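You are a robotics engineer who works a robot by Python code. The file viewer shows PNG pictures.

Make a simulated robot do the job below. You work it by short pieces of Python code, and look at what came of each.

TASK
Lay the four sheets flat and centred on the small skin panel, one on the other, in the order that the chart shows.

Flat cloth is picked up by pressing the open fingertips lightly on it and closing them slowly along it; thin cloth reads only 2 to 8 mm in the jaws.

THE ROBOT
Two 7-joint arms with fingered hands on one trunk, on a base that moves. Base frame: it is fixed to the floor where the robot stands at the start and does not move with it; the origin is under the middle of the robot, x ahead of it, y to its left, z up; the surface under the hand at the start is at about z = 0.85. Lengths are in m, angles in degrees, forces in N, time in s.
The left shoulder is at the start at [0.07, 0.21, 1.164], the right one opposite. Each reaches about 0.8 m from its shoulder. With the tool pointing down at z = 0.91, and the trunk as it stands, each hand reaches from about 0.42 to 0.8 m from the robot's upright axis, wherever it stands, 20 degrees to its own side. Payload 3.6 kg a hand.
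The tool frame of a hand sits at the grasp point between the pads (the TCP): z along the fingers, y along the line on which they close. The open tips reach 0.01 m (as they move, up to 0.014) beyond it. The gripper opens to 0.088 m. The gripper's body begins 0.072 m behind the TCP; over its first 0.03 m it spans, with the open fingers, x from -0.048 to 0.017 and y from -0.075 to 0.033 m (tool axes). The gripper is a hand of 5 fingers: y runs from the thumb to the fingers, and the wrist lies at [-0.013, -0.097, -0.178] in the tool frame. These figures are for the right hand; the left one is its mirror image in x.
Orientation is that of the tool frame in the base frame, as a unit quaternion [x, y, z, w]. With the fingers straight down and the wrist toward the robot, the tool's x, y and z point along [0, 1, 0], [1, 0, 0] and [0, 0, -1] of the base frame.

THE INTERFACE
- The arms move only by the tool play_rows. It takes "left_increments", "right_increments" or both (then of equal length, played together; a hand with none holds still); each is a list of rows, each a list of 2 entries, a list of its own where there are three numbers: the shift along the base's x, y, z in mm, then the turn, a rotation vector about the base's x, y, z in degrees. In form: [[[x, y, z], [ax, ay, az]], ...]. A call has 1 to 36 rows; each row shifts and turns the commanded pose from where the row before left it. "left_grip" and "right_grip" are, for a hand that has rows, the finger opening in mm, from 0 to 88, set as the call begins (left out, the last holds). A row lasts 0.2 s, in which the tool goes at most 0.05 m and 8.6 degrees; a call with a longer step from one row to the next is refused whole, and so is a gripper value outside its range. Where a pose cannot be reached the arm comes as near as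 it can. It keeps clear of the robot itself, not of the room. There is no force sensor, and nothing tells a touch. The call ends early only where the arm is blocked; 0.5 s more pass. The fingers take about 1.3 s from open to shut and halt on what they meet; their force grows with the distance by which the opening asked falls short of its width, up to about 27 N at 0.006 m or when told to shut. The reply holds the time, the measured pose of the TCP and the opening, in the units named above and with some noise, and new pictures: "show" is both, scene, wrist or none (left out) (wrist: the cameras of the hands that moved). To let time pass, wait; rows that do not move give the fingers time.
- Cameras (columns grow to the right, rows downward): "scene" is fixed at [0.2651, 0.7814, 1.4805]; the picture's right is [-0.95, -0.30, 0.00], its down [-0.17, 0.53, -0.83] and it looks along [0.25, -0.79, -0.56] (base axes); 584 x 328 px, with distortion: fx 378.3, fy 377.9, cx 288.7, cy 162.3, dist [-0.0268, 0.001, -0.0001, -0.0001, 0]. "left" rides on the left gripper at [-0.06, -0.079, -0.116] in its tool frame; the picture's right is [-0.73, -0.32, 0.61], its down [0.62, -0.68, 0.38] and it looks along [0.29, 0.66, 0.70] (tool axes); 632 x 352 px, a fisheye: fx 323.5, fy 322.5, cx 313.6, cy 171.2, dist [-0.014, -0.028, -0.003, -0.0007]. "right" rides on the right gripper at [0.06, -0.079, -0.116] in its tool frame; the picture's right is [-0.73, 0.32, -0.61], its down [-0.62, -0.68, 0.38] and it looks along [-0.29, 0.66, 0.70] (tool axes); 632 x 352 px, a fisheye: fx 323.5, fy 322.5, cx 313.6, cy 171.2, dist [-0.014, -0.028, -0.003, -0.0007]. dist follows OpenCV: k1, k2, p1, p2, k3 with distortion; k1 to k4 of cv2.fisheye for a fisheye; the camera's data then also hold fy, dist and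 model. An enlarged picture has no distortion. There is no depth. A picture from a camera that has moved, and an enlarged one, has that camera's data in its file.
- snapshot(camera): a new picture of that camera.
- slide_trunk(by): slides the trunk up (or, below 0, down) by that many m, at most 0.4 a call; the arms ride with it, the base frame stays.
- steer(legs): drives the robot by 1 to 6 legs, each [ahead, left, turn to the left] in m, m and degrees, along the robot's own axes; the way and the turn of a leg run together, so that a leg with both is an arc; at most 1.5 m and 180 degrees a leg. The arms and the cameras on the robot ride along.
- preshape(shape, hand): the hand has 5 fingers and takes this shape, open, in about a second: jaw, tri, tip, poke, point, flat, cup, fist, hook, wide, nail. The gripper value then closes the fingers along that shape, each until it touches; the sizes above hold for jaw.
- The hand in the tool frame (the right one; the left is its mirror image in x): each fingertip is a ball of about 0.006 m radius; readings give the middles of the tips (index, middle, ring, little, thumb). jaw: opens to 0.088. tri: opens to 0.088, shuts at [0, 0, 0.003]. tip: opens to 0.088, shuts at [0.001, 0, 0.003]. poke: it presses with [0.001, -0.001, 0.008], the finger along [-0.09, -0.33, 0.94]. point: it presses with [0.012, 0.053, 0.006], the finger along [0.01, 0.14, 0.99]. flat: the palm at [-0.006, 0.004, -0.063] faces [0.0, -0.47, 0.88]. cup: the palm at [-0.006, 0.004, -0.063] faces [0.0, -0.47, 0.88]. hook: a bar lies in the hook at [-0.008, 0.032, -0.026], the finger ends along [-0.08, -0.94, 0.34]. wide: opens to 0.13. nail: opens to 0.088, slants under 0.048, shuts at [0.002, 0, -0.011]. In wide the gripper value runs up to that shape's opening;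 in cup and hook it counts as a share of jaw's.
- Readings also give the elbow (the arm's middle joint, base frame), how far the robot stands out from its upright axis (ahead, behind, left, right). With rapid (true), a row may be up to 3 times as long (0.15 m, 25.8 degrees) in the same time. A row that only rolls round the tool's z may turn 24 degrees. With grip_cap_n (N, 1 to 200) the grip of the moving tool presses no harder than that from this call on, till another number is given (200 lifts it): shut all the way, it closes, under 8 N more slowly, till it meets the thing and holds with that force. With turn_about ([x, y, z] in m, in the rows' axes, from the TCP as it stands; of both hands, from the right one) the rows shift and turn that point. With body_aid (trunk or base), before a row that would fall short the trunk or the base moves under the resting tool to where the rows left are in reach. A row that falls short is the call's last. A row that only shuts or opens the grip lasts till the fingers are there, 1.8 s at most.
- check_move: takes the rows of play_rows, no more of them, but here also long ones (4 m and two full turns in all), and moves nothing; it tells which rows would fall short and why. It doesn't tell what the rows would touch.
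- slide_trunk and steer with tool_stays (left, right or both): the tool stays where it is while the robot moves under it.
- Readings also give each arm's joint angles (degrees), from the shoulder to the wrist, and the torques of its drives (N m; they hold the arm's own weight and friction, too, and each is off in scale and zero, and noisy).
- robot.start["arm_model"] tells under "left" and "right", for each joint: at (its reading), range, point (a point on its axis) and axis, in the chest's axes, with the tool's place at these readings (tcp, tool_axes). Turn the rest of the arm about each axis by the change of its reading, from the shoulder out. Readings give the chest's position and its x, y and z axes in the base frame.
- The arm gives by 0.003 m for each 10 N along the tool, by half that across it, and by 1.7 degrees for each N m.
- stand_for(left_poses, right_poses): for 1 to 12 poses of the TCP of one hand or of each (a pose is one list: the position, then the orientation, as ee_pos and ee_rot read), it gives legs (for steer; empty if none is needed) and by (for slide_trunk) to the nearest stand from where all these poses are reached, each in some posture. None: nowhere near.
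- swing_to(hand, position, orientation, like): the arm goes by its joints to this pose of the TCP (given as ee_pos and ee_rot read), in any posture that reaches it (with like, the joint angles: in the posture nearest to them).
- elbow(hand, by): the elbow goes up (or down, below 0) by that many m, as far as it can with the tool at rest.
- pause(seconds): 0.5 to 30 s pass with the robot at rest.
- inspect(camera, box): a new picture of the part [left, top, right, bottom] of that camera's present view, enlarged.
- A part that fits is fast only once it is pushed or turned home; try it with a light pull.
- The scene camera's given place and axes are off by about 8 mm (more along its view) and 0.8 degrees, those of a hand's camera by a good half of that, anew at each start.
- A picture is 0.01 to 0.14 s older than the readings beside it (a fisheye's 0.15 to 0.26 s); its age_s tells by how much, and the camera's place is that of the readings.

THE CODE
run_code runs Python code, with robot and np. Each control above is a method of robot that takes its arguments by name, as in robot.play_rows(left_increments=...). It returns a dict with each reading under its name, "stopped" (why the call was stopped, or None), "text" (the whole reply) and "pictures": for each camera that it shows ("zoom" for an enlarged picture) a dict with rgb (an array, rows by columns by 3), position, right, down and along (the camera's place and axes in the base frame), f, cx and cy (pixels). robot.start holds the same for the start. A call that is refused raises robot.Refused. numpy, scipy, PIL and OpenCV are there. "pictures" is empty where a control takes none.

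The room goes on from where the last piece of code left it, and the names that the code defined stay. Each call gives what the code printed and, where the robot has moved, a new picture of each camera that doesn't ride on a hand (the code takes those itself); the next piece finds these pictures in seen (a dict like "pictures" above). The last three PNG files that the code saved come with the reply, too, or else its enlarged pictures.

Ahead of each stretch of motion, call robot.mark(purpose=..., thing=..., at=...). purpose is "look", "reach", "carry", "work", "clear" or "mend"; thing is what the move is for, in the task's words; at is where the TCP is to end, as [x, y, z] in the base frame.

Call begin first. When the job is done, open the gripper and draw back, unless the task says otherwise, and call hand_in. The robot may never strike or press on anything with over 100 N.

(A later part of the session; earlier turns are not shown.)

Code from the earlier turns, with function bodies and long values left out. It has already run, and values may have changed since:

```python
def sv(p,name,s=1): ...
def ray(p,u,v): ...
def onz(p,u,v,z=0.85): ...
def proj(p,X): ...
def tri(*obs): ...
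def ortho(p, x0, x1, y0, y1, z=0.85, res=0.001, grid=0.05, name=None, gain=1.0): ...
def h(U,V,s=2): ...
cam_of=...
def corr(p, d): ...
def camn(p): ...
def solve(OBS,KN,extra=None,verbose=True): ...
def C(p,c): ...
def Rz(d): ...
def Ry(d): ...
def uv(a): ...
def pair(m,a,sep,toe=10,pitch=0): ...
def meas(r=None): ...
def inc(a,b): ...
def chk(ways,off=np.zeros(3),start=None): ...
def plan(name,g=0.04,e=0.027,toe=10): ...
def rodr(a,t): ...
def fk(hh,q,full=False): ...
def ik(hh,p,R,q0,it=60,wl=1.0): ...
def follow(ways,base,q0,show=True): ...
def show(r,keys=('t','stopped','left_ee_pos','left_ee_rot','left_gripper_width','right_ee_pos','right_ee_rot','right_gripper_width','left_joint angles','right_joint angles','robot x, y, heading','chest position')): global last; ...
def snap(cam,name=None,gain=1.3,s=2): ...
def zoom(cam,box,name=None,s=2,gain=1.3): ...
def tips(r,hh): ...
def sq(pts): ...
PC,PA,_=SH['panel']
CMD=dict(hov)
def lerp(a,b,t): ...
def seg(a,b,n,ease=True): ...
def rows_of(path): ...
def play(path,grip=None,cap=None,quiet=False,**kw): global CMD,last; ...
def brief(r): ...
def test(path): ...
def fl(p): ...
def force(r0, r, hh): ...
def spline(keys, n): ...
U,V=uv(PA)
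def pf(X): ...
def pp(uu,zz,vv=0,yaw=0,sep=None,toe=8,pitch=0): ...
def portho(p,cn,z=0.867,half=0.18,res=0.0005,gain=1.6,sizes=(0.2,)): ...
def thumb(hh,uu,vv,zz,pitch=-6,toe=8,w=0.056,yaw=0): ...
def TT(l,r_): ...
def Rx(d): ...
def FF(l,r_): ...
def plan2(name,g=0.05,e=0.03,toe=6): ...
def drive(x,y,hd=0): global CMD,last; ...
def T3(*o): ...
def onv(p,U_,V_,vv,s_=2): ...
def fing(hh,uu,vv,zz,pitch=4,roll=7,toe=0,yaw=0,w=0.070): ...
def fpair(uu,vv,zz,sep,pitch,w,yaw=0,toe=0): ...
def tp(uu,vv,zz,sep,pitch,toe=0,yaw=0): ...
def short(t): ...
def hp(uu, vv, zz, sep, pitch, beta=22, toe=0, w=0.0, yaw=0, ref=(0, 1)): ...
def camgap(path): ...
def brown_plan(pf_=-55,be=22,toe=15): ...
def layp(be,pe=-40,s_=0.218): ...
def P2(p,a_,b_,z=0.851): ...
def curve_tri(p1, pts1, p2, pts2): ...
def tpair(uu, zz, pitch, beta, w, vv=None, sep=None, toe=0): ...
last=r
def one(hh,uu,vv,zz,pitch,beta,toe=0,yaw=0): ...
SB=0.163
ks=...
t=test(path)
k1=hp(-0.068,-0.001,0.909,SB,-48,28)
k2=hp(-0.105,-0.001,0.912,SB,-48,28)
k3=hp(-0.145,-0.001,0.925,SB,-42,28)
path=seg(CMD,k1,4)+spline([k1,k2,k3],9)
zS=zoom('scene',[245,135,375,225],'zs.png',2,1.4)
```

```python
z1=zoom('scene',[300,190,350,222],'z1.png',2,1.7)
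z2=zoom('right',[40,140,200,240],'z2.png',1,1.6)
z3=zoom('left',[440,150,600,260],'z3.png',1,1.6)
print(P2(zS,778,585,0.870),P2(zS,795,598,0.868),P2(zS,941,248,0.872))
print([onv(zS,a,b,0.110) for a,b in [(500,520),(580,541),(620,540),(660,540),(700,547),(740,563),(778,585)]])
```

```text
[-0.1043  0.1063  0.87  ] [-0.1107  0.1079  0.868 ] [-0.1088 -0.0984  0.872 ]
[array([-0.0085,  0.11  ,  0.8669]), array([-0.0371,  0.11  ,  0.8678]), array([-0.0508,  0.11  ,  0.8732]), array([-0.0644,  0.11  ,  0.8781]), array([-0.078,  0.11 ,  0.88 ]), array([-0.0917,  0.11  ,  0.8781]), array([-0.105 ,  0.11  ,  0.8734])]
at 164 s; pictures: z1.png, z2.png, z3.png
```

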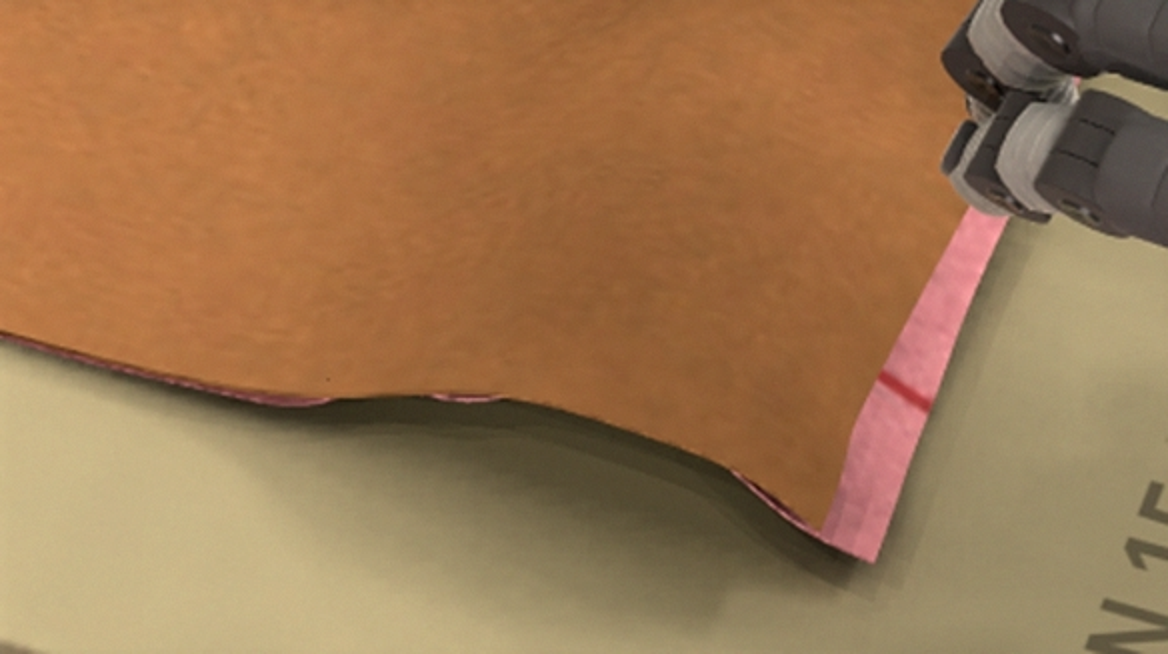

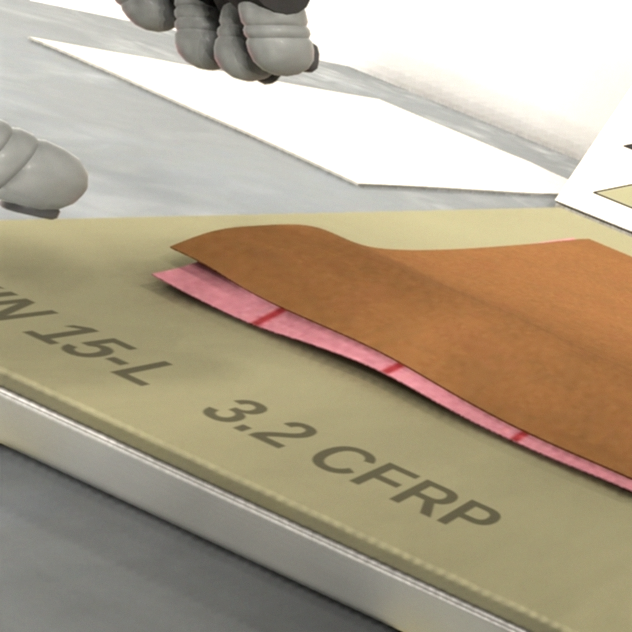

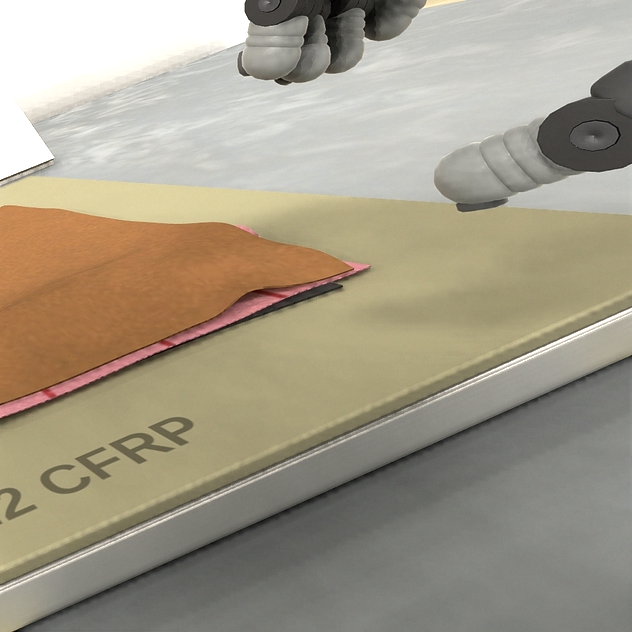

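```python
zW=zoom('scene',[65,190,255,325],'zw.png',2,1.2)
x0,y0,h0=last['robot x, y, heading']; vw=0.350; SW=0.185
drag=[hp(0.145,vw,0.89,SW,4,7,15,0.088,-3.5),hp(0.145,vw,0.857,SW,4,7,15,0.088,-3.5),hp(0.05,vw,0.857,SW,4,7,15,0.088,-2),hp(-0.04,vw,0.857,SW,4,7,15,0.088,-1),hp(-0.125,vw,0.857,SW,2,7,15,0.088),hp(-0.16,vw,0.857,SW,-15,7,15,0.088),hp(-0.192,vw,0.857,SW,-30,7,15,0.088)]
sc=[tpair(-0.27,0.81,-55,25,0.088,vv=vw,sep=SW),tpair(-0.2265,0.81,-62,25,0.088,vv=vw,sep=SW),tpair(-0.2265,0.845,-62,25,0.088,vv=vw,sep=SW),hp(-0.224,vw,0.864,SW,-60,25),hp(-0.17,vw,0.96,SW,-35,28),hp(-0.085,vw,1.12,SW,-15,28)]
for bx in (-0.12,-0.16,-0.2,-0.25,-0.3,-0.34):
    for by in (0.46,0.52):
        off=np.array([bx-x0,by-y0,0])
        print(bx,by,'drag:',short(chk(drag,off)['text']),'|| scoop:',short(chk(sc,off)['text']))
```

```text
-0.12 0.46 drag: every row is in reach || scoop: right row 5, 6  joint 4 at
-0.12 0.52 drag: left row 1, 2  short by 0.006 m || scoop: every row is in reach
-0.16 0.46 drag: left row 1, 2  short by 0.019 m || scoop: every row is in reach
-0.16 0.52 drag: left row 1, 2, 3  short by 0.031 m | right row 1, 2, 6  joint 7 at || scoop: every row is in reach
-0.2 0.46 drag: left row 1, 2, 3  short by 0.049 m | right row 1, 2, 6  joint 7 at || scoop: every row is in reach
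-0.2 0.52 drag: left row 1, 2, 3  short by 0.061 m | right row 1, 2, 3, 6  joint 7 at || scoop: every row is in reach
-0.25 0.46 drag: left row 1, 2, 3  short by 0.09 m | right row 1, 2, 3, 7  joint 7 at || scoop: every row is in reach
-0.25 0.52 drag: left row 1, 2, 3  short by 0.1 m | right row 1, 2, 3  joint 7 at || scoop: every row is in reach
-0.3 0.46 drag: left row 1, 2, 3, 4  short by 0.132 m | right row 1, 2, 3  joint 7 at || scoop: every row is in reach
-0.3 0.52 drag: left row 1, 2, 3, 4  short by 0.141 m | right row 1, 2, 3, 4  joint 7 at || scoop: every row is in reach
-0.34 0.46 drag: left row 1, 2, 3, 4  short by 0.166 m | right row 1, 2, 3, 4, 7  joint 7 at || scoop: every row is in reach
-0.34 0.52 drag: left row 1, 2, 3, 4  short by 0.177 m | right row 1, 2, 3, 4  joint 7 at || scoop: every row is in reach
at 164 s; pictures: scene, zw.png
```

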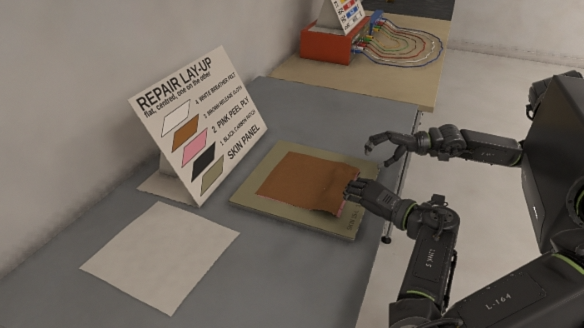

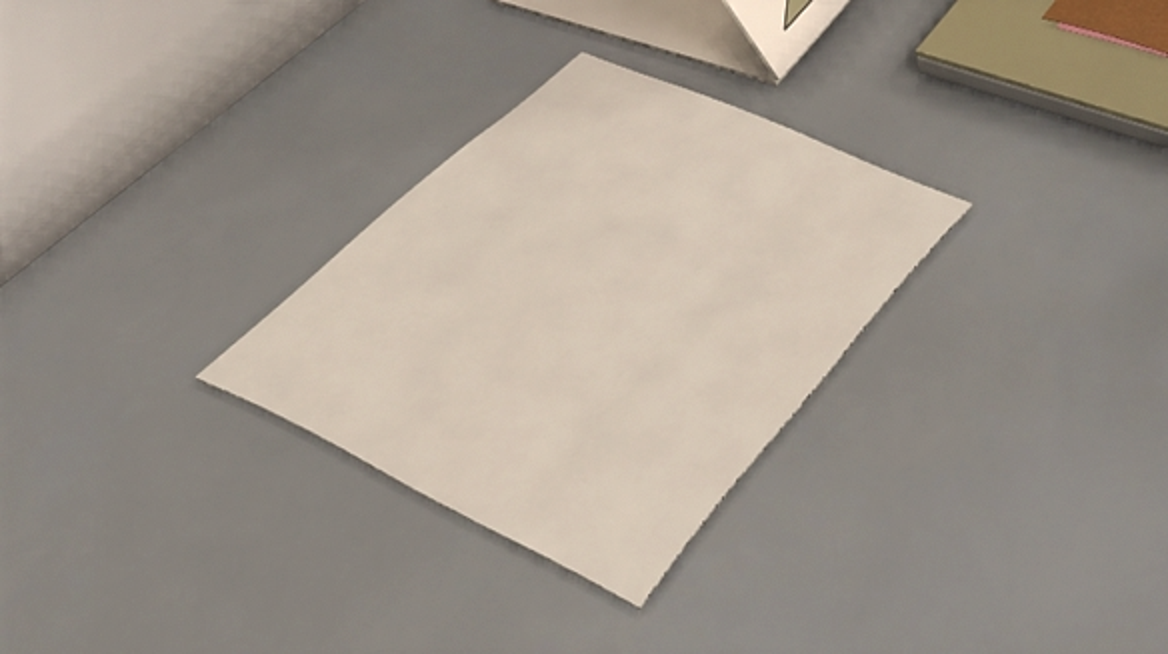

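```python
cw=[P2(zW,a,b,0.853) for a,b in [(642,606),(196,377),(582,52),(972,204)]]; print(cw, np.mean(cw,0))
mid=[hp(-0.192,vw,0.88,SW,-35,10,12,0.088),tpair(-0.29,0.84,-45,20,0.088,vv=vw,sep=SW,toe=5)]
full=drag+mid+sc
for bx,by in [(-0.10,0.48),(-0.10,0.52),(-0.12,0.47),(-0.12,0.49),(-0.13,0.47),(-0.13,0.45),(-0.14,0.45),(-0.14,0.42)]:
    off=np.array([bx-x0,by-y0,0])
    print(bx,by,short(chk(full,off)['text']))
```

```text
[array([0.1013, 0.4714, 0.853 ]), array([0.3421, 0.4569, 0.853 ]), array([0.3279, 0.218 , 0.853 ]), array([0.0873, 0.2336, 0.853 ])] [0.21465  0.344975 0.853   ]
-0.1 0.48 right row 6, 7, 8, 9, 10, 14, 15  joint 4, 5 at
-0.1 0.52 left row 7, 8, 9, 10, 11, 12, 13, 14  joint 3, 6 at | right row 14, 15  joint 4 at
-0.12 0.47 right row 14, 15  joint 4 at
-0.12 0.49 left row 2  short by 0.009 m | right row 14, 15  joint 4 at
-0.13 0.47 left row 2  short by 0.032 m | right row 14, 15  joint 4 at
-0.13 0.45 right row 7, 8, 14, 15  joint 4, 5, 7 at
-0.14 0.45 left row 1, 2  short by 0.005 m | right row 7, 14, 15  joint 5, 7 at
-0.14 0.42 left row 2  short by 0.011 m | right row 6, 7, 8, 9, 10, 11, 12, 13, 14, 15  joint 5 at
at 164 s; pictures: scene
```

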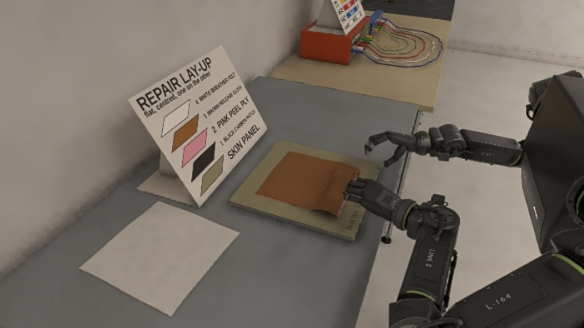

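```python
robot.mark(purpose='reach',thing='white breather felt',at=fl(drag[1]['right'][0]))
r=drive(-0.122,0.47)
vw=0.349
def dpose(u_,z_,pitch,yaw=0,beta=7,toe=15): return hp(u_,vw,z_,SW,pitch,beta,toe,0.088,yaw)
ks=[CMD,dpose(0.06,0.925,-8,-3.4,12),dpose(0.140,0.885,3,-3.4),dpose(0.143,0.868,4,-3.4)]
path=spline(ks,14)
print(test(path),camgap(path))
print([round(min(pf(w[hh][0]+w[hh][1].apply([0,-0.05,0.001]))[2] for hh in w),3) for w in path])
```

```text
166.1 None [-0.1197, 0.4706, -0.8] [0.3058, 0.416, 0.9266] [0.2936, 0.2508, 0.927]
every row is in reach
 0.143
[np.float64(0.894), np.float64(0.895), np.float64(0.897), np.float64(0.9), np.float64(0.903), np.float64(0.906), np.float64(0.91), np.float64(0.913), np.float64(0.915), np.float64(0.911), np.float64(0.905), np.float64(0.897), np.float64(0.889), np.float64(0.878)]
at 166 s; pictures: scene
```

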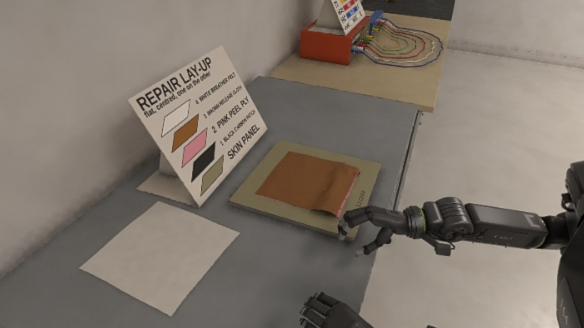

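```python
ks=[CMD,dpose(0.06,0.925,-8,-3.4,12),dpose(0.139,0.885,3,-3.4),dpose(0.143,0.8572,4,-3.4)]
path=spline(ks,17)
dk=[ks[-1],dpose(0.05,0.8572,4,-2),dpose(-0.04,0.8572,4,-1),dpose(-0.125,0.8572,3,0),dpose(-0.16,0.8572,-10,0)]
dpath=spline(dk,18)
t=test(path+dpath); print(t,camgap(path+dpath))
if 'every row' in t:
    r=play(path,grip=88)
    print([pf(x) for x in tips(r,'left')]); print([pf(x) for x in tips(r,'right')])
    pR=snap('right','r.png',1.2); pL=snap('left','l.png',1.2)
```

```text
every row is in reach
 0.143
t 169.9 stopped None
  left [0.5733, 0.4394, 0.8657] err [ 0.9 -2.2  1.1] [-0.3 -0.2 -0.3] w 0.083 tipz [0.8611 0.8575 0.8596 0.8743 0.8678] tq [19.11, -0.75, 3.0, -0.93, -0.03, 0.04, -0.02]
  right [0.5457, 0.2488, 0.8657] err [ 0.3 -0.6  1.1] [ 0.1 -0.   0.2] w 0.0828 tipz [0.86   0.8582 0.8586 0.8731 0.8686] tq [9.48, 1.63, 2.84, 2.91, -0.05, -0.49, 0.0]
[array([0.1454, 0.425 , 0.8611]), array([0.1496, 0.4388, 0.8575]), array([0.1541, 0.4525, 0.8596]), array([0.1582, 0.4679, 0.8743]), array([0.0527, 0.4625, 0.8678])]
[array([0.1343, 0.269 , 0.86  ]), array([0.1384, 0.2563, 0.8582]), array([0.1417, 0.2433, 0.8586]), array([0.1433, 0.228 , 0.8731]), array([0.0378, 0.2438, 0.8686])]
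at 170 s; pictures: scene, r.png, l.png
```

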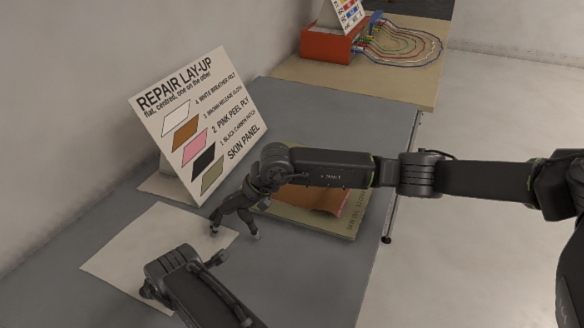

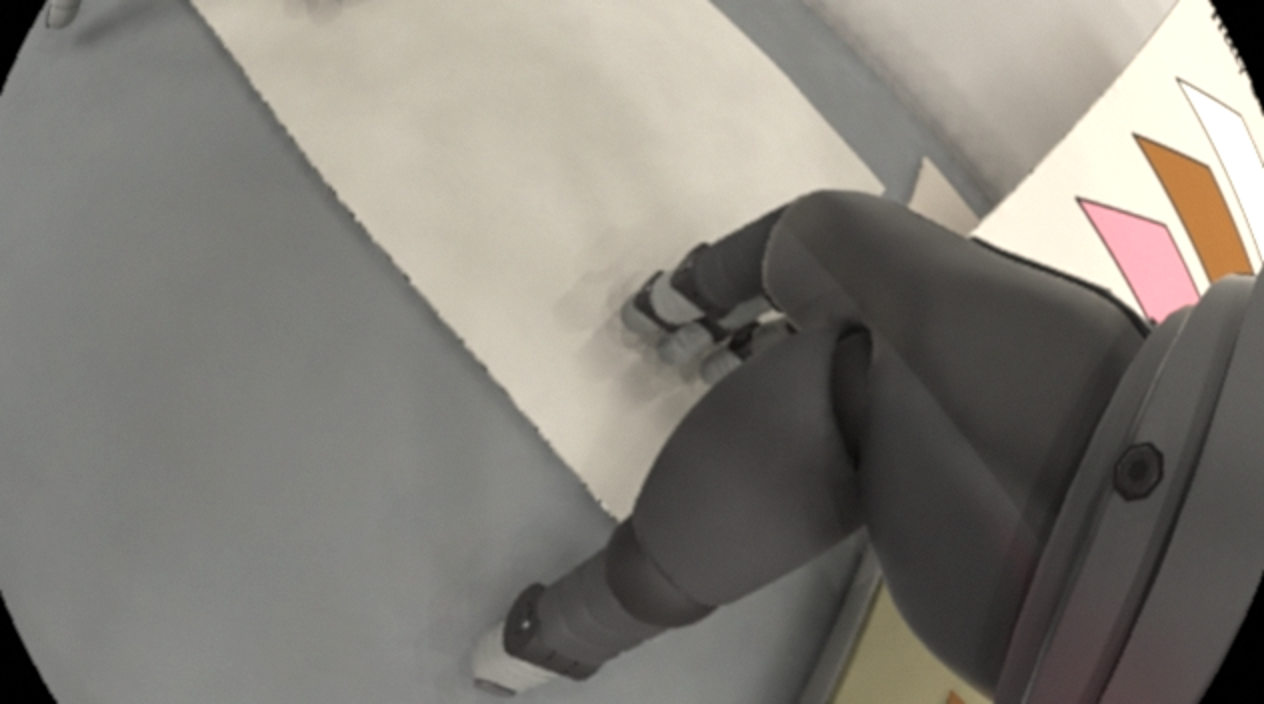

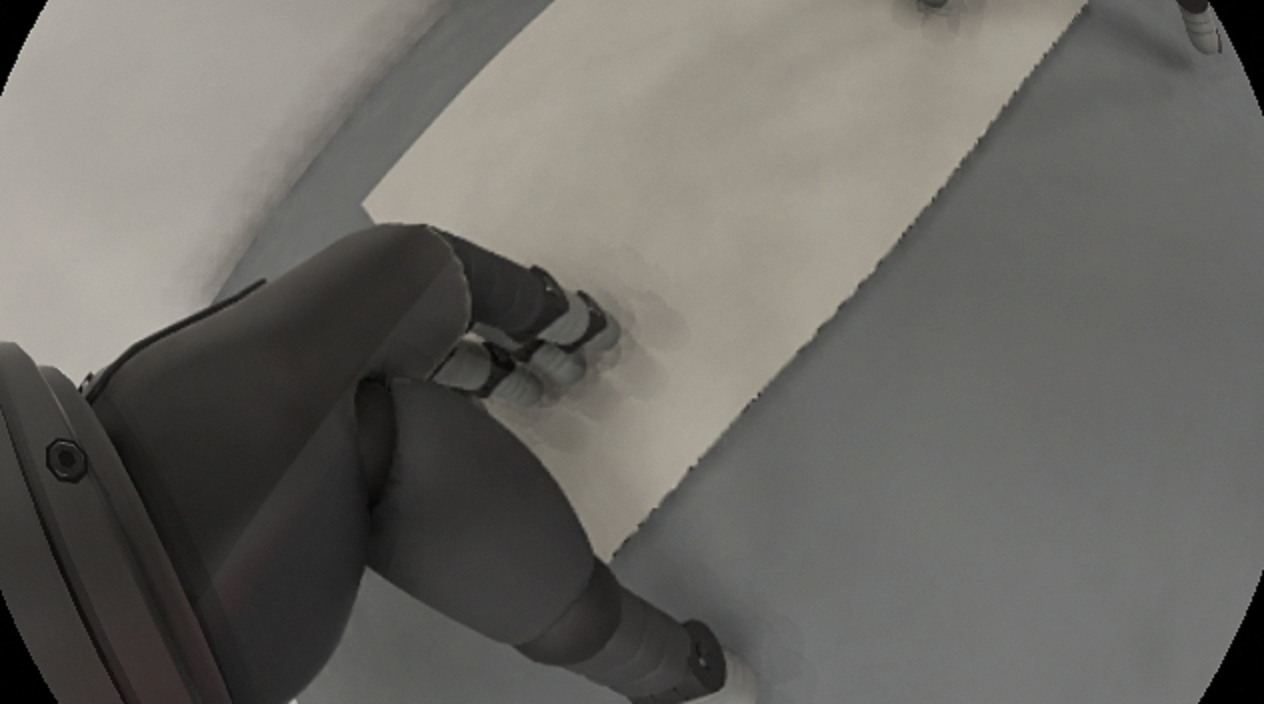

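```python
zd=0.8563
dk=[CMD,dpose(0.138,zd,4,-3.4),dpose(0.05,zd,4,-1.8),dpose(-0.04,zd,4,0)]
dpath=spline(dk,13)
t=test(dpath); print(t)
if 'every row' in t:
    robot.mark(purpose='work',thing='white breather felt',at=fl(dk[-1]['right'][0]))
    r=play(dpath)
    print([pf(x) for x in tips(r,'left')]); print([pf(x) for x in tips(r,'right')])
    pR=snap('right','r.png',1.2); pL=snap('left','l.png',1.2); pS=snap('scene','s.png',1.2)
```

```text
every row is in reach

t 173.1 stopped None
  left [0.3864, 0.4521, 0.865] err [ 2.5 -1.8  1.3] [-0.  -0.3 -0.4] w 0.083 tipz [0.8603 0.8568 0.859  0.8738 0.8671] tq [16.34, 0.08, 6.31, 0.44, 0.24, 0.04, -0.07]
  right [0.3678, 0.2596, 0.8646] err [-0.6 -0.8  0.9] [-0.1 -0.2 -0.2] w 0.0867 tipz [0.859  0.8571 0.8578 0.8723 0.8673] tq [5.51, 5.94, 2.72, 2.14, 0.45, 0.16, -0.01]
[array([-0.0408,  0.4254,  0.8603]), array([-0.0374,  0.4394,  0.8568]), array([-0.0336,  0.4534,  0.859 ]), array([-0.0304,  0.4689,  0.8738]), array([-0.1354,  0.4575,  0.8671])]
[array([-0.0447,  0.268 ,  0.859 ]), array([-0.0416,  0.2549,  0.8571]), array([-0.0359,  0.2426,  0.8578]), array([-0.0336,  0.2275,  0.8723]), array([-0.1397,  0.2378,  0.8673])]
at 173 s; pictures: scene, r.png, l.png, s.png
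```

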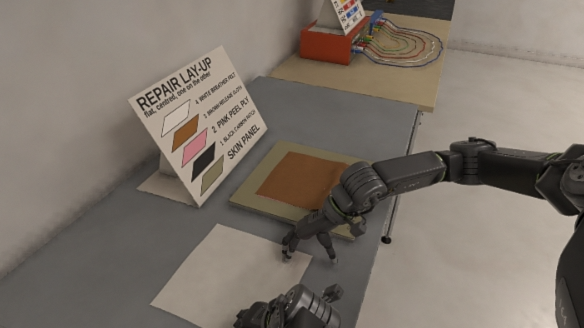

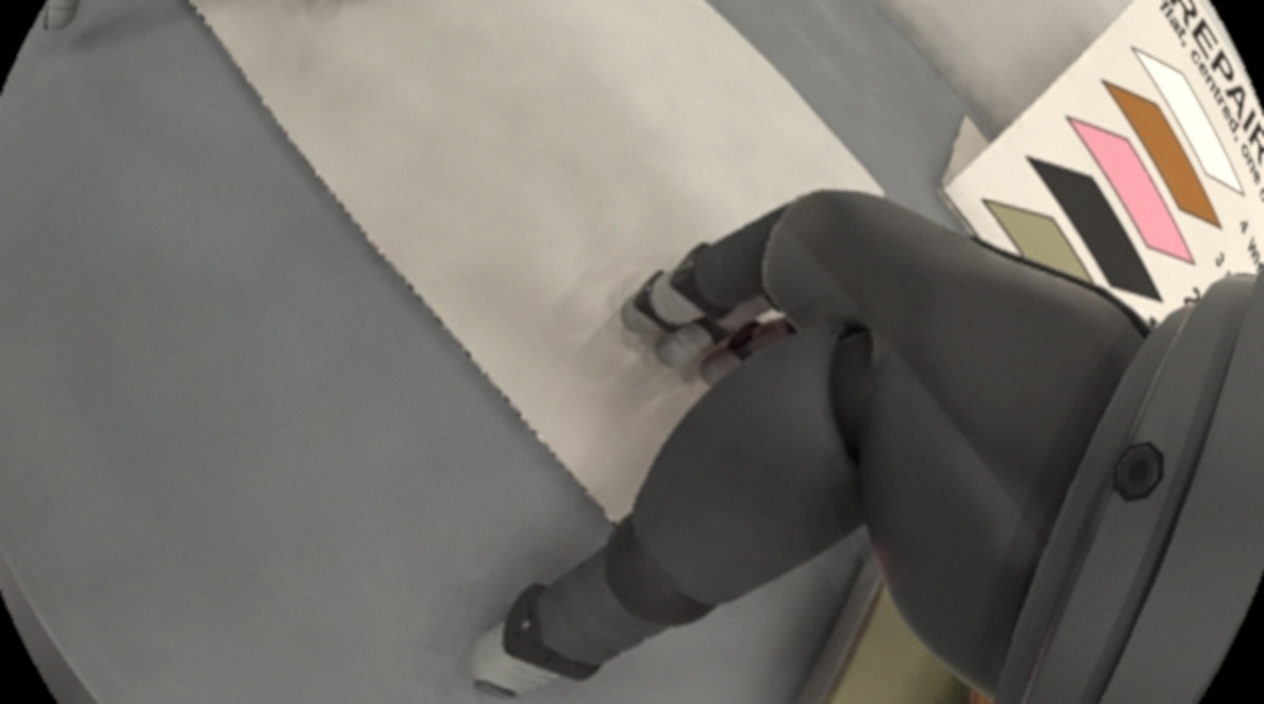

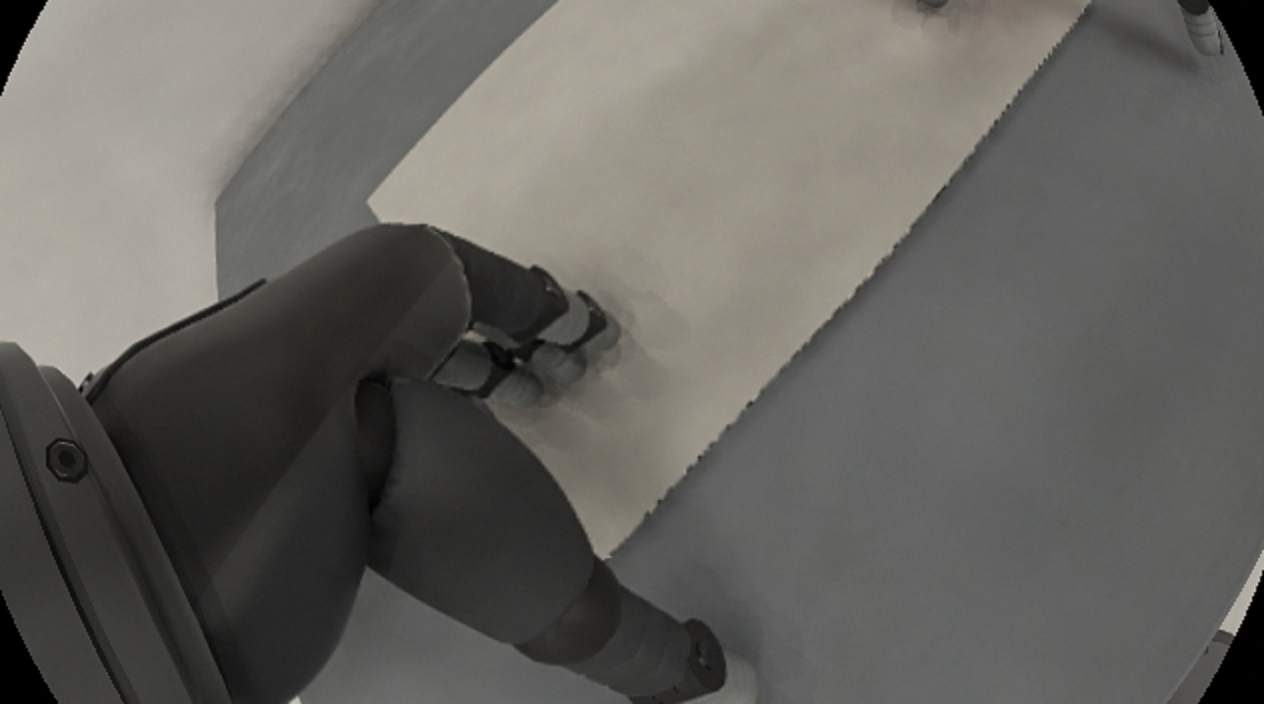

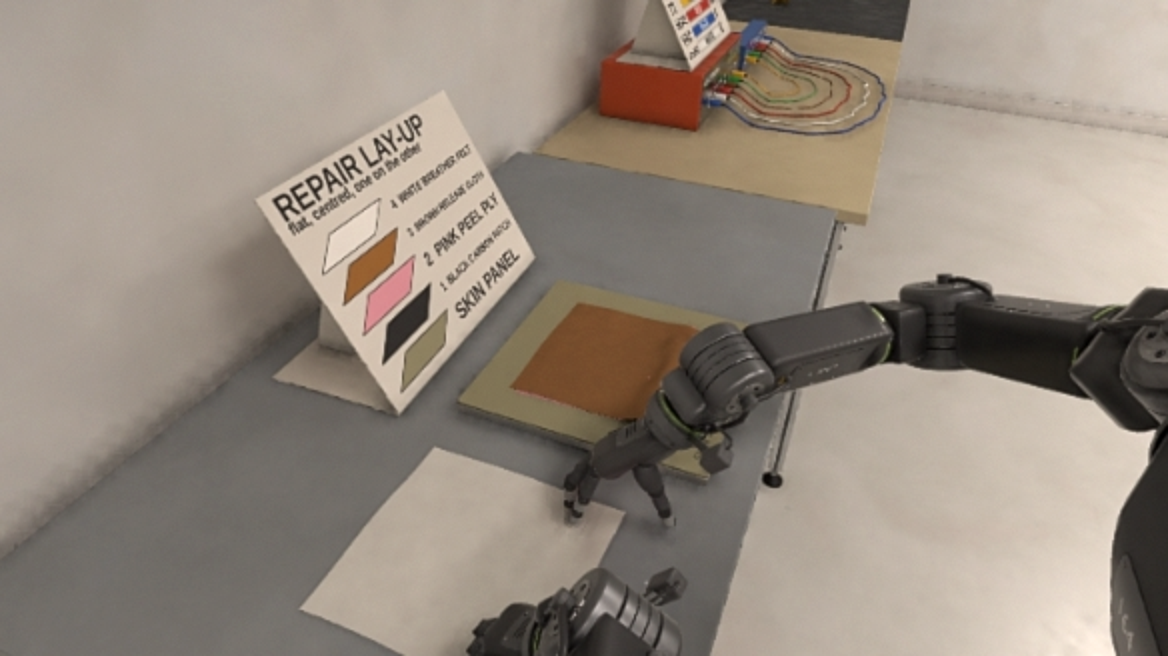

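```python
print([P2(pS,a,b,0.853) for a,b in [(301,609),(435,447),(625,513)]], P2(pL,607,559,0.853),P2(pR,612,521,0.853),P2(pL,1088,2,0.853),P2(pR,190,2,0.853))
vs=0.349
def sp(u_,z_,pitch,beta,w,toe=0): return tpair(u_,z_,pitch,beta,w,vv=vs,sep=SW,toe=toe)
dk=[CMD,dpose(-0.125,zd,3,0),dpose(-0.165,zd,-12,0),dpose(-0.196,zd,-28,0,9,15)]
dpath=spline(dk,13)
sk=[dk[-1],dpose(-0.194,0.868,-36,0,12,12),sp(-0.250,0.803,-54,22,0.088,4),sp(-0.2265,0.806,-62,25,0.088)]
spath=spline(sk,10)
up=seg(sk[-1],sp(-0.2265,0.845,-62,25,0.088),4)
g=hp(-0.222,vs,0.866,SW,-60,25)
lk=[g,hp(-0.185,vs,0.912,SW,-48,26),hp(-0.10,vs,1.0,SW,-30,28),hp(-0.01,vs,1.125,SW,-15,28)]
print(test(dpath+spath+up+seg(up[-1],g,3)),camgap(dpath+spath+up))
print(short(chk([dk[1],dk[2],dk[3]]+sk[1:]+[up[-1]]+lk)['text']))
for w in dpath[6:]+spath: print([pf(w[hh][0]+w[hh][1].apply(o)) for hh,o in (('right',[0,-0.05,0.001]),('right',[-0.009,0.05,0.003]),('right',[-0.023,0.05,0.0]),('right',[0.005,0.049,0.002]))])
```

```text
[array([0.1525, 0.4668, 0.853 ]), array([0.1505, 0.228 , 0.853 ]), array([-0.0886,  0.2335,  0.853 ])] [-0.0868  0.4663  0.853 ] [-0.0898  0.2365  0.853 ] [-0.0886  0.235   0.853 ] [-0.087   0.4468  0.853 ]
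every row is in reach
 0.143
every row is in reach
[array([-0.2416,  0.2391,  0.8552]), array([-0.1428,  0.2566,  0.8578]), array([-0.1392,  0.2428,  0.859 ]), array([-0.1475,  0.2696,  0.8604])]
[array([-0.2557,  0.2392,  0.8442]), array([-0.1576,  0.2565,  0.8565]), array([-0.1541,  0.2427,  0.8577]), array([-0.1625,  0.2695,  0.859 ])]
[array([-0.2662,  0.2396,  0.8348]), array([-0.1695,  0.2566,  0.8561]), array([-0.1661,  0.2427,  0.8573]), array([-0.1747,  0.2694,  0.8585])]
[array([-0.274 ,  0.2401,  0.827 ]), array([-0.1793,  0.2566,  0.8561]), array([-0.1759,  0.2428,  0.8571]), array([-0.1847,  0.2694,  0.8585])]
[array([-0.2795,  0.2406,  0.8205]), array([-0.187 ,  0.2566,  0.8561]), array([-0.1836,  0.2427,  0.857 ]), array([-0.1925,  0.2693,  0.8585])]
[array([-0.283 ,  0.2412,  0.8156]), array([-0.1924,  0.2566,  0.8561]), array([-0.1891,  0.2427,  0.8569]), array([-0.1982,  0.2692,  0.8585])]
[array([-0.285 ,  0.2416,  0.8122]), array([-0.1959,  0.2566,  0.8561]), array([-0.1926,  0.2427,  0.8568]), array([-0.2018,  0.2691,  0.8585])]
[array([-0.2833,  0.2431,  0.8125]), array([-0.1955,  0.2567,  0.8593]), array([-0.1923,  0.2428,  0.8598]), array([-0.2013,  0.2693,  0.8617])]
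[array([-0.2806,  0.2453,  0.8128]), array([-0.1948,  0.2569,  0.8637]), array([-0.1917,  0.2429,  0.8641]), array([-0.2007,  0.2695,  0.8662])]
[array([-0.2767,  0.2476,  0.812 ]), array([-0.1938,  0.2565,  0.8681]), array([-0.1909,  0.2425,  0.8681]), array([-0.1997,  0.2691,  0.8707])]
[array([-0.2716,  0.2496,  0.8098]), array([-0.1927,  0.2559,  0.8716]), array([-0.1898,  0.2419,  0.8713]), array([-0.1987,  0.2684,  0.8743])]
[array([-0.2658,  0.2517,  0.8073]), array([-0.1916,  0.2551,  0.8749]), array([-0.1887,  0.2411,  0.8742]), array([-0.1977,  0.2675,  0.8776])]
[array([-0.259 ,  0.2538,  0.8051]), array([-0.1899,  0.2541,  0.878 ]), array([-0.187 ,  0.2402,  0.8769]), array([-0.1962,  0.2664,  0.8808])]
[array([-0.2515,  0.2559,  0.8036]), array([-0.1875,  0.2531,  0.8809]), array([-0.1846,  0.2392,  0.8795]), array([-0.194 ,  0.2653,  0.8837])]
[array([-0.2426,  0.2567,  0.8037]), array([-0.1836,  0.2518,  0.8848]), array([-0.1807,  0.2379,  0.8834]), array([-0.1901,  0.264 ,  0.8875])]
[array([-0.2335,  0.2564,  0.8051]), array([-0.1788,  0.2501,  0.8891]), array([-0.1759,  0.2361,  0.8876]), array([-0.1853,  0.2623,  0.8915])]
[array([-0.2271,  0.2562,  0.8063]), array([-0.1752,  0.2489,  0.892 ]), array([-0.1724,  0.2349,  0.8905]), array([-0.1817,  0.2611,  0.8943])]
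at 173 s; pictures: scene
```

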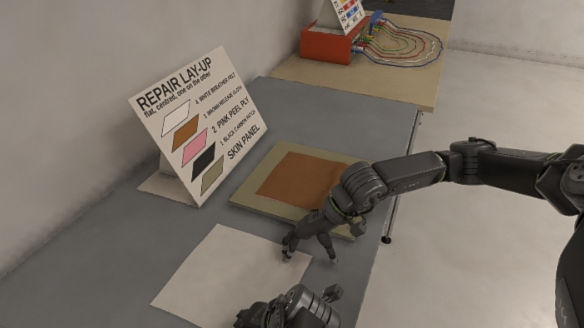

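```python
dk=[CMD,dpose(-0.125,zd,3,0),dpose(-0.166,zd,-12,0),dpose(-0.199,zd,-28,0,9,15)]
dpath=spline(dk,13)
t=test(dpath); print(t)
if 'every row' in t:
    robot.mark(purpose='work',thing='white breather felt',at=fl(dk[-1]['right'][0]))
    r=play(dpath)
    print([pf(x) for x in tips(r,'left')]); print([pf(x) for x in tips(r,'right')])
    pR=snap('right','r.png',1.2); pL=snap('left','l.png',1.2); pS=snap('scene','s.png',1.2)
```

```text
every row is in reach

t 176.5 stopped None
  left [0.2297, 0.4637, 0.8378] err [ 0.9 -1.9  1.3] [-0.1 -0.2 -0.3] w 0.082 tipz [0.8606 0.8572 0.8593 0.8697 0.8133] tq [9.36, 2.03, 4.08, 5.41, -0.33, -0.08, -0.05]
  right [0.2137, 0.2722, 0.8372] err [ 0.3 -1.4  0.7] [ 0.  -0.3  0.3] w 0.0873 tipz [0.8585 0.8568 0.8576 0.8686 0.8125] tq [-0.62, 3.41, 1.24, 5.31, -0.11, -0.39, 0.02]
[array([-0.2029,  0.4259,  0.8606]), array([-0.1969,  0.4403,  0.8572]), array([-0.1941,  0.4526,  0.8593]), array([-0.1984,  0.4715,  0.8697]), array([-0.2865,  0.4547,  0.8133])]
[array([-0.2039,  0.2675,  0.8585]), array([-0.1985,  0.2556,  0.8568]), array([-0.1941,  0.2425,  0.8576]), array([-0.1985,  0.225 ,  0.8686]), array([-0.2881,  0.2392,  0.8125])]
at 176 s; pictures: scene, r.png, l.png, s.png
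```

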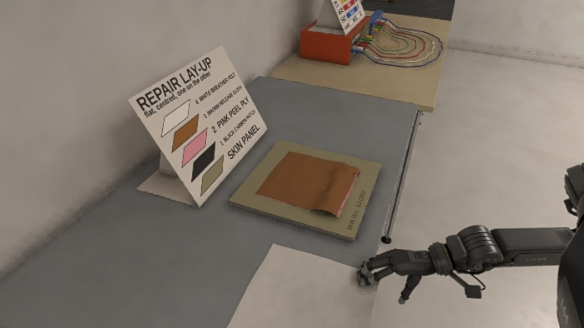

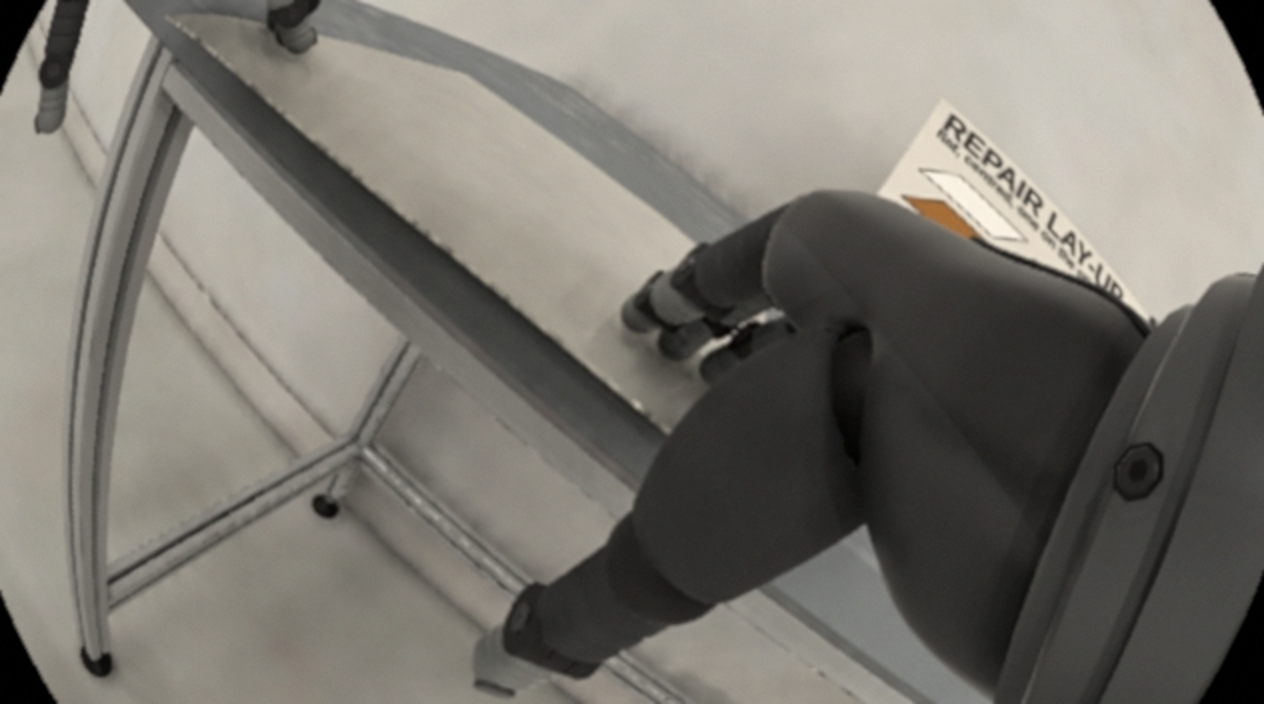

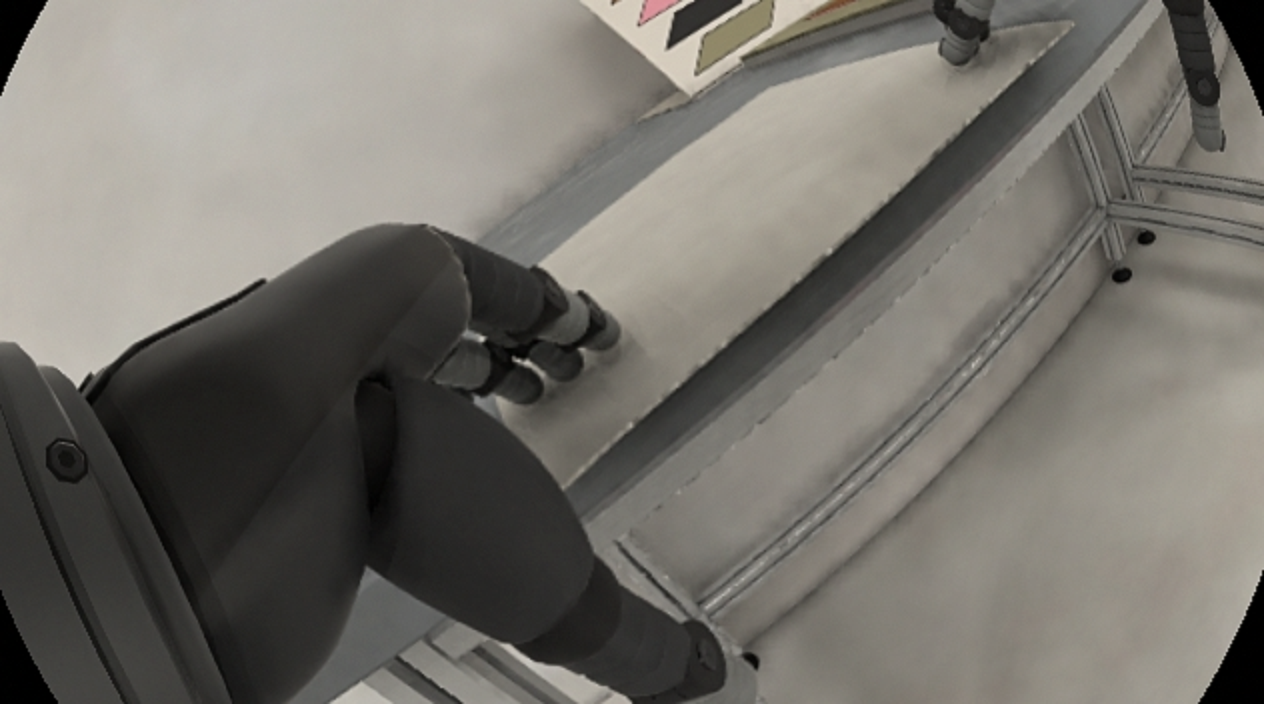

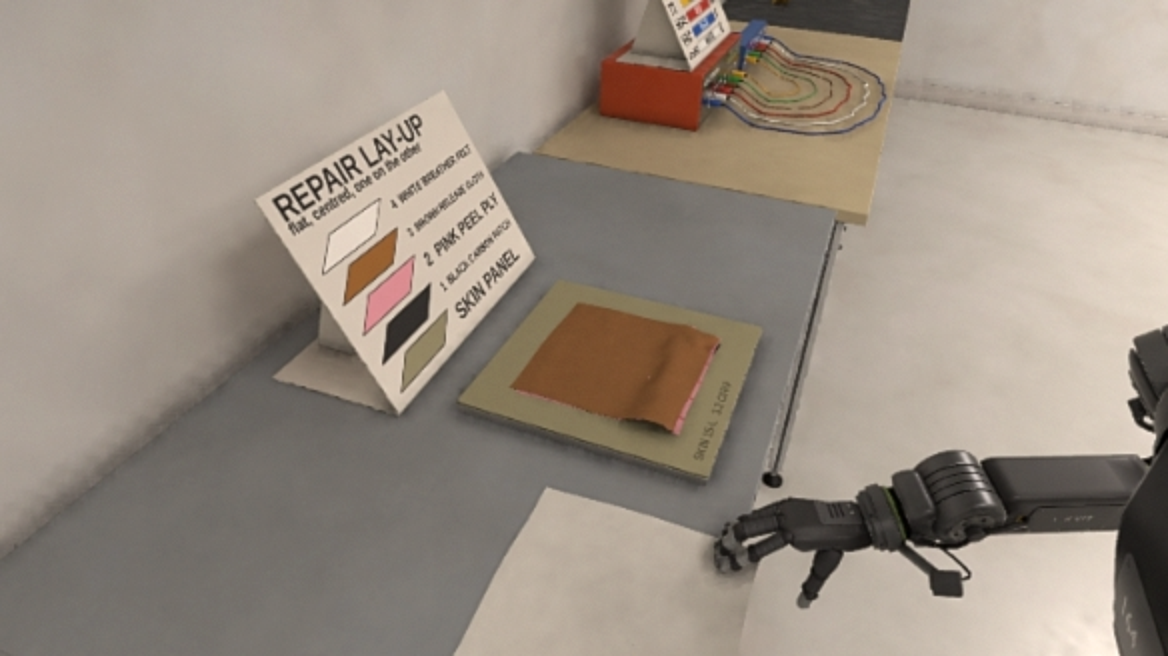

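```python
print('fr',P2(pS,546,487,0.853))
print('nl',onv(pR,167,20,0.468),'nr',onv(pL,1073,22,0.231))
# edge as a line along v: intersect the planes seen by the two hand cameras
def edge_uz(obs):
    A=[];b=[]
    for p,a_,b_ in obs:
        o,d=ray(C(p,cam_of[id(p)]),*h(a_,b_)); o2=np.array([(o-PC)@U,o[2]]); d2=np.array([d@U,d[2]]); n=np.array([-d2[1],d2[0]])/np.linalg.norm(d2); A.append(n); b.append(n@o2)
    return np.linalg.lstsq(np.array(A),np.array(b),rcond=None)[0], np.array(A)
zS=zoom('scene',[340,250,420,328],'zs.png',2,1.3)
for q in [(167,20),(300,130),(450,255),(600,380),(665,433)]: print('R',[P2(pR,*q,z_) for z_ in (0.85,0.845)])
for q in [(1073,22),(950,142),(800,278),(650,412),(567,487)]: print('L',[P2(pL,*q,z_) for z_ in (0.85,0.845)])
```

```text
fr [0.0049 0.2331 0.853 ]
nl [-0.2404  0.468   0.8471] nr [-0.2371  0.231   0.8536]
R [array([-0.2464,  0.4583,  0.85  ]), array([-0.236 ,  0.4751,  0.845 ])]
R [array([-0.2379,  0.3727,  0.85  ]), array([-0.2267,  0.3825,  0.845 ])]
R [array([-0.2344,  0.3114,  0.85  ]), array([-0.223 ,  0.3162,  0.845 ])]
R [array([-0.2335,  0.2623,  0.85  ]), array([-0.222 ,  0.2632,  0.845 ])]
R [array([-0.2331,  0.2423,  0.85  ]), array([-0.2216,  0.2416,  0.845 ])]
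L [array([-0.2287,  0.2185,  0.85  ]), array([-0.2173,  0.2013,  0.845 ])]
L [array([-0.2345,  0.3178,  0.85  ]), array([-0.2235,  0.3085,  0.845 ])]
L [array([-0.2376,  0.3825,  0.85  ]), array([-0.2268,  0.3783,  0.845 ])]
L [array([-0.2416,  0.4312,  0.85  ]), array([-0.2312,  0.4309,  0.845 ])]
L [array([-0.245 ,  0.4561,  0.85  ]), array([-0.2348,  0.4578,  0.845 ])]
at 176 s; pictures: zs.png
```

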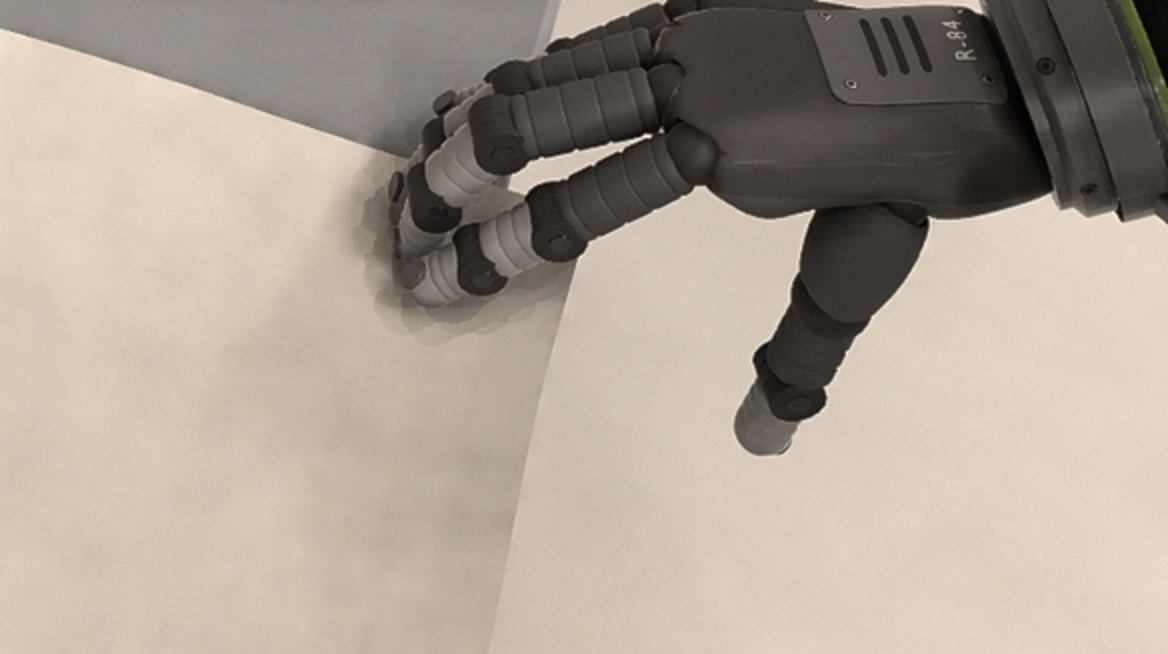

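```python
e1=dpose(-0.2085,zd,-28,0.5,9,15)
sk=[e1,dpose(-0.206,0.870,-35,0.3,12,12),sp(-0.262,0.805,-52,21,0.088,5),sp(-0.252,0.808,-57,24,0.088,2)]
p1=seg(CMD,e1,3)+spline(sk,8)
n1=sp(-0.2275,0.839,-62,25,0.036)
p2=seg(sk[-1],n1,5)
t=test(p1+p2); print(t,camgap(p1+p2))
if 'every row' in t:
    r=play(p1)
    robot.mark(purpose='reach',thing='white breather felt',at=fl(n1['right'][0]))
    r=play(p2,grip=36)
    print([pf(x) for x in tips(r,'left')]); print([pf(x) for x in tips(r,'right')])
    pR=snap('right','r.png',1.3); pL=snap('left','l.png',1.3); pS=snap('scene','s.png',1.2)
```

```text
every row is in reach
 0.176
t 179.2 stopped None
  left [0.2485, 0.4592, 0.8501] err [ 0.5 -0.9 -0.7] [ 0.2  0.  -0.1] w 0.0826 tipz [0.8925 0.8887 0.8869 0.8904 0.8079] tq [7.18, 1.68, 4.05, 6.71, -0.69, -0.2, -0.08]
  right [0.2324, 0.276, 0.8499] err [-0.8 -0.  -0.9] [-0.1 -0.1  0.2] w 0.0872 tipz [0.8905 0.8883 0.8875 0.8903 0.8068] tq [-0.55, 2.56, 0.78, 6.55, -0.03, -0.94, -0.02]
t 180.8 stopped None
  left [0.2552, 0.4593, 0.8604] err [-1.3 -1.  -0.6] [ 0.1 -0.1  0.1] w 0.0358 tipz [0.8809 0.8795 0.8751 0.8794 0.839 ] tq [7.84, 2.6, 3.64, 6.6, -0.72, -0.1, 0.01]
  right [0.2418, 0.2722, 0.8597] err [ 0.2 -2.2 -1.3] [ 0.   0.2 -0.2] w 0.0369 tipz [0.8811 0.878  0.8768 0.8804 0.8376] tq [-0.31, 3.71, 0.85, 5.93, 0.04, -1.09, 0.04]
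[array([-0.2073,  0.4352,  0.8809]), array([-0.2009,  0.4477,  0.8795]), array([-0.2   ,  0.4618,  0.8751]), array([-0.2023,  0.4775,  0.8794]), array([-0.2275,  0.4401,  0.839 ])]
[array([-0.2045,  0.26  ,  0.8811]), array([-0.2005,  0.2463,  0.878 ]), array([-0.1962,  0.2323,  0.8768]), array([-0.1999,  0.2177,  0.8804]), array([-0.2272,  0.2543,  0.8376])]
at 181 s; pictures: scene, r.png, l.png, s.png
```

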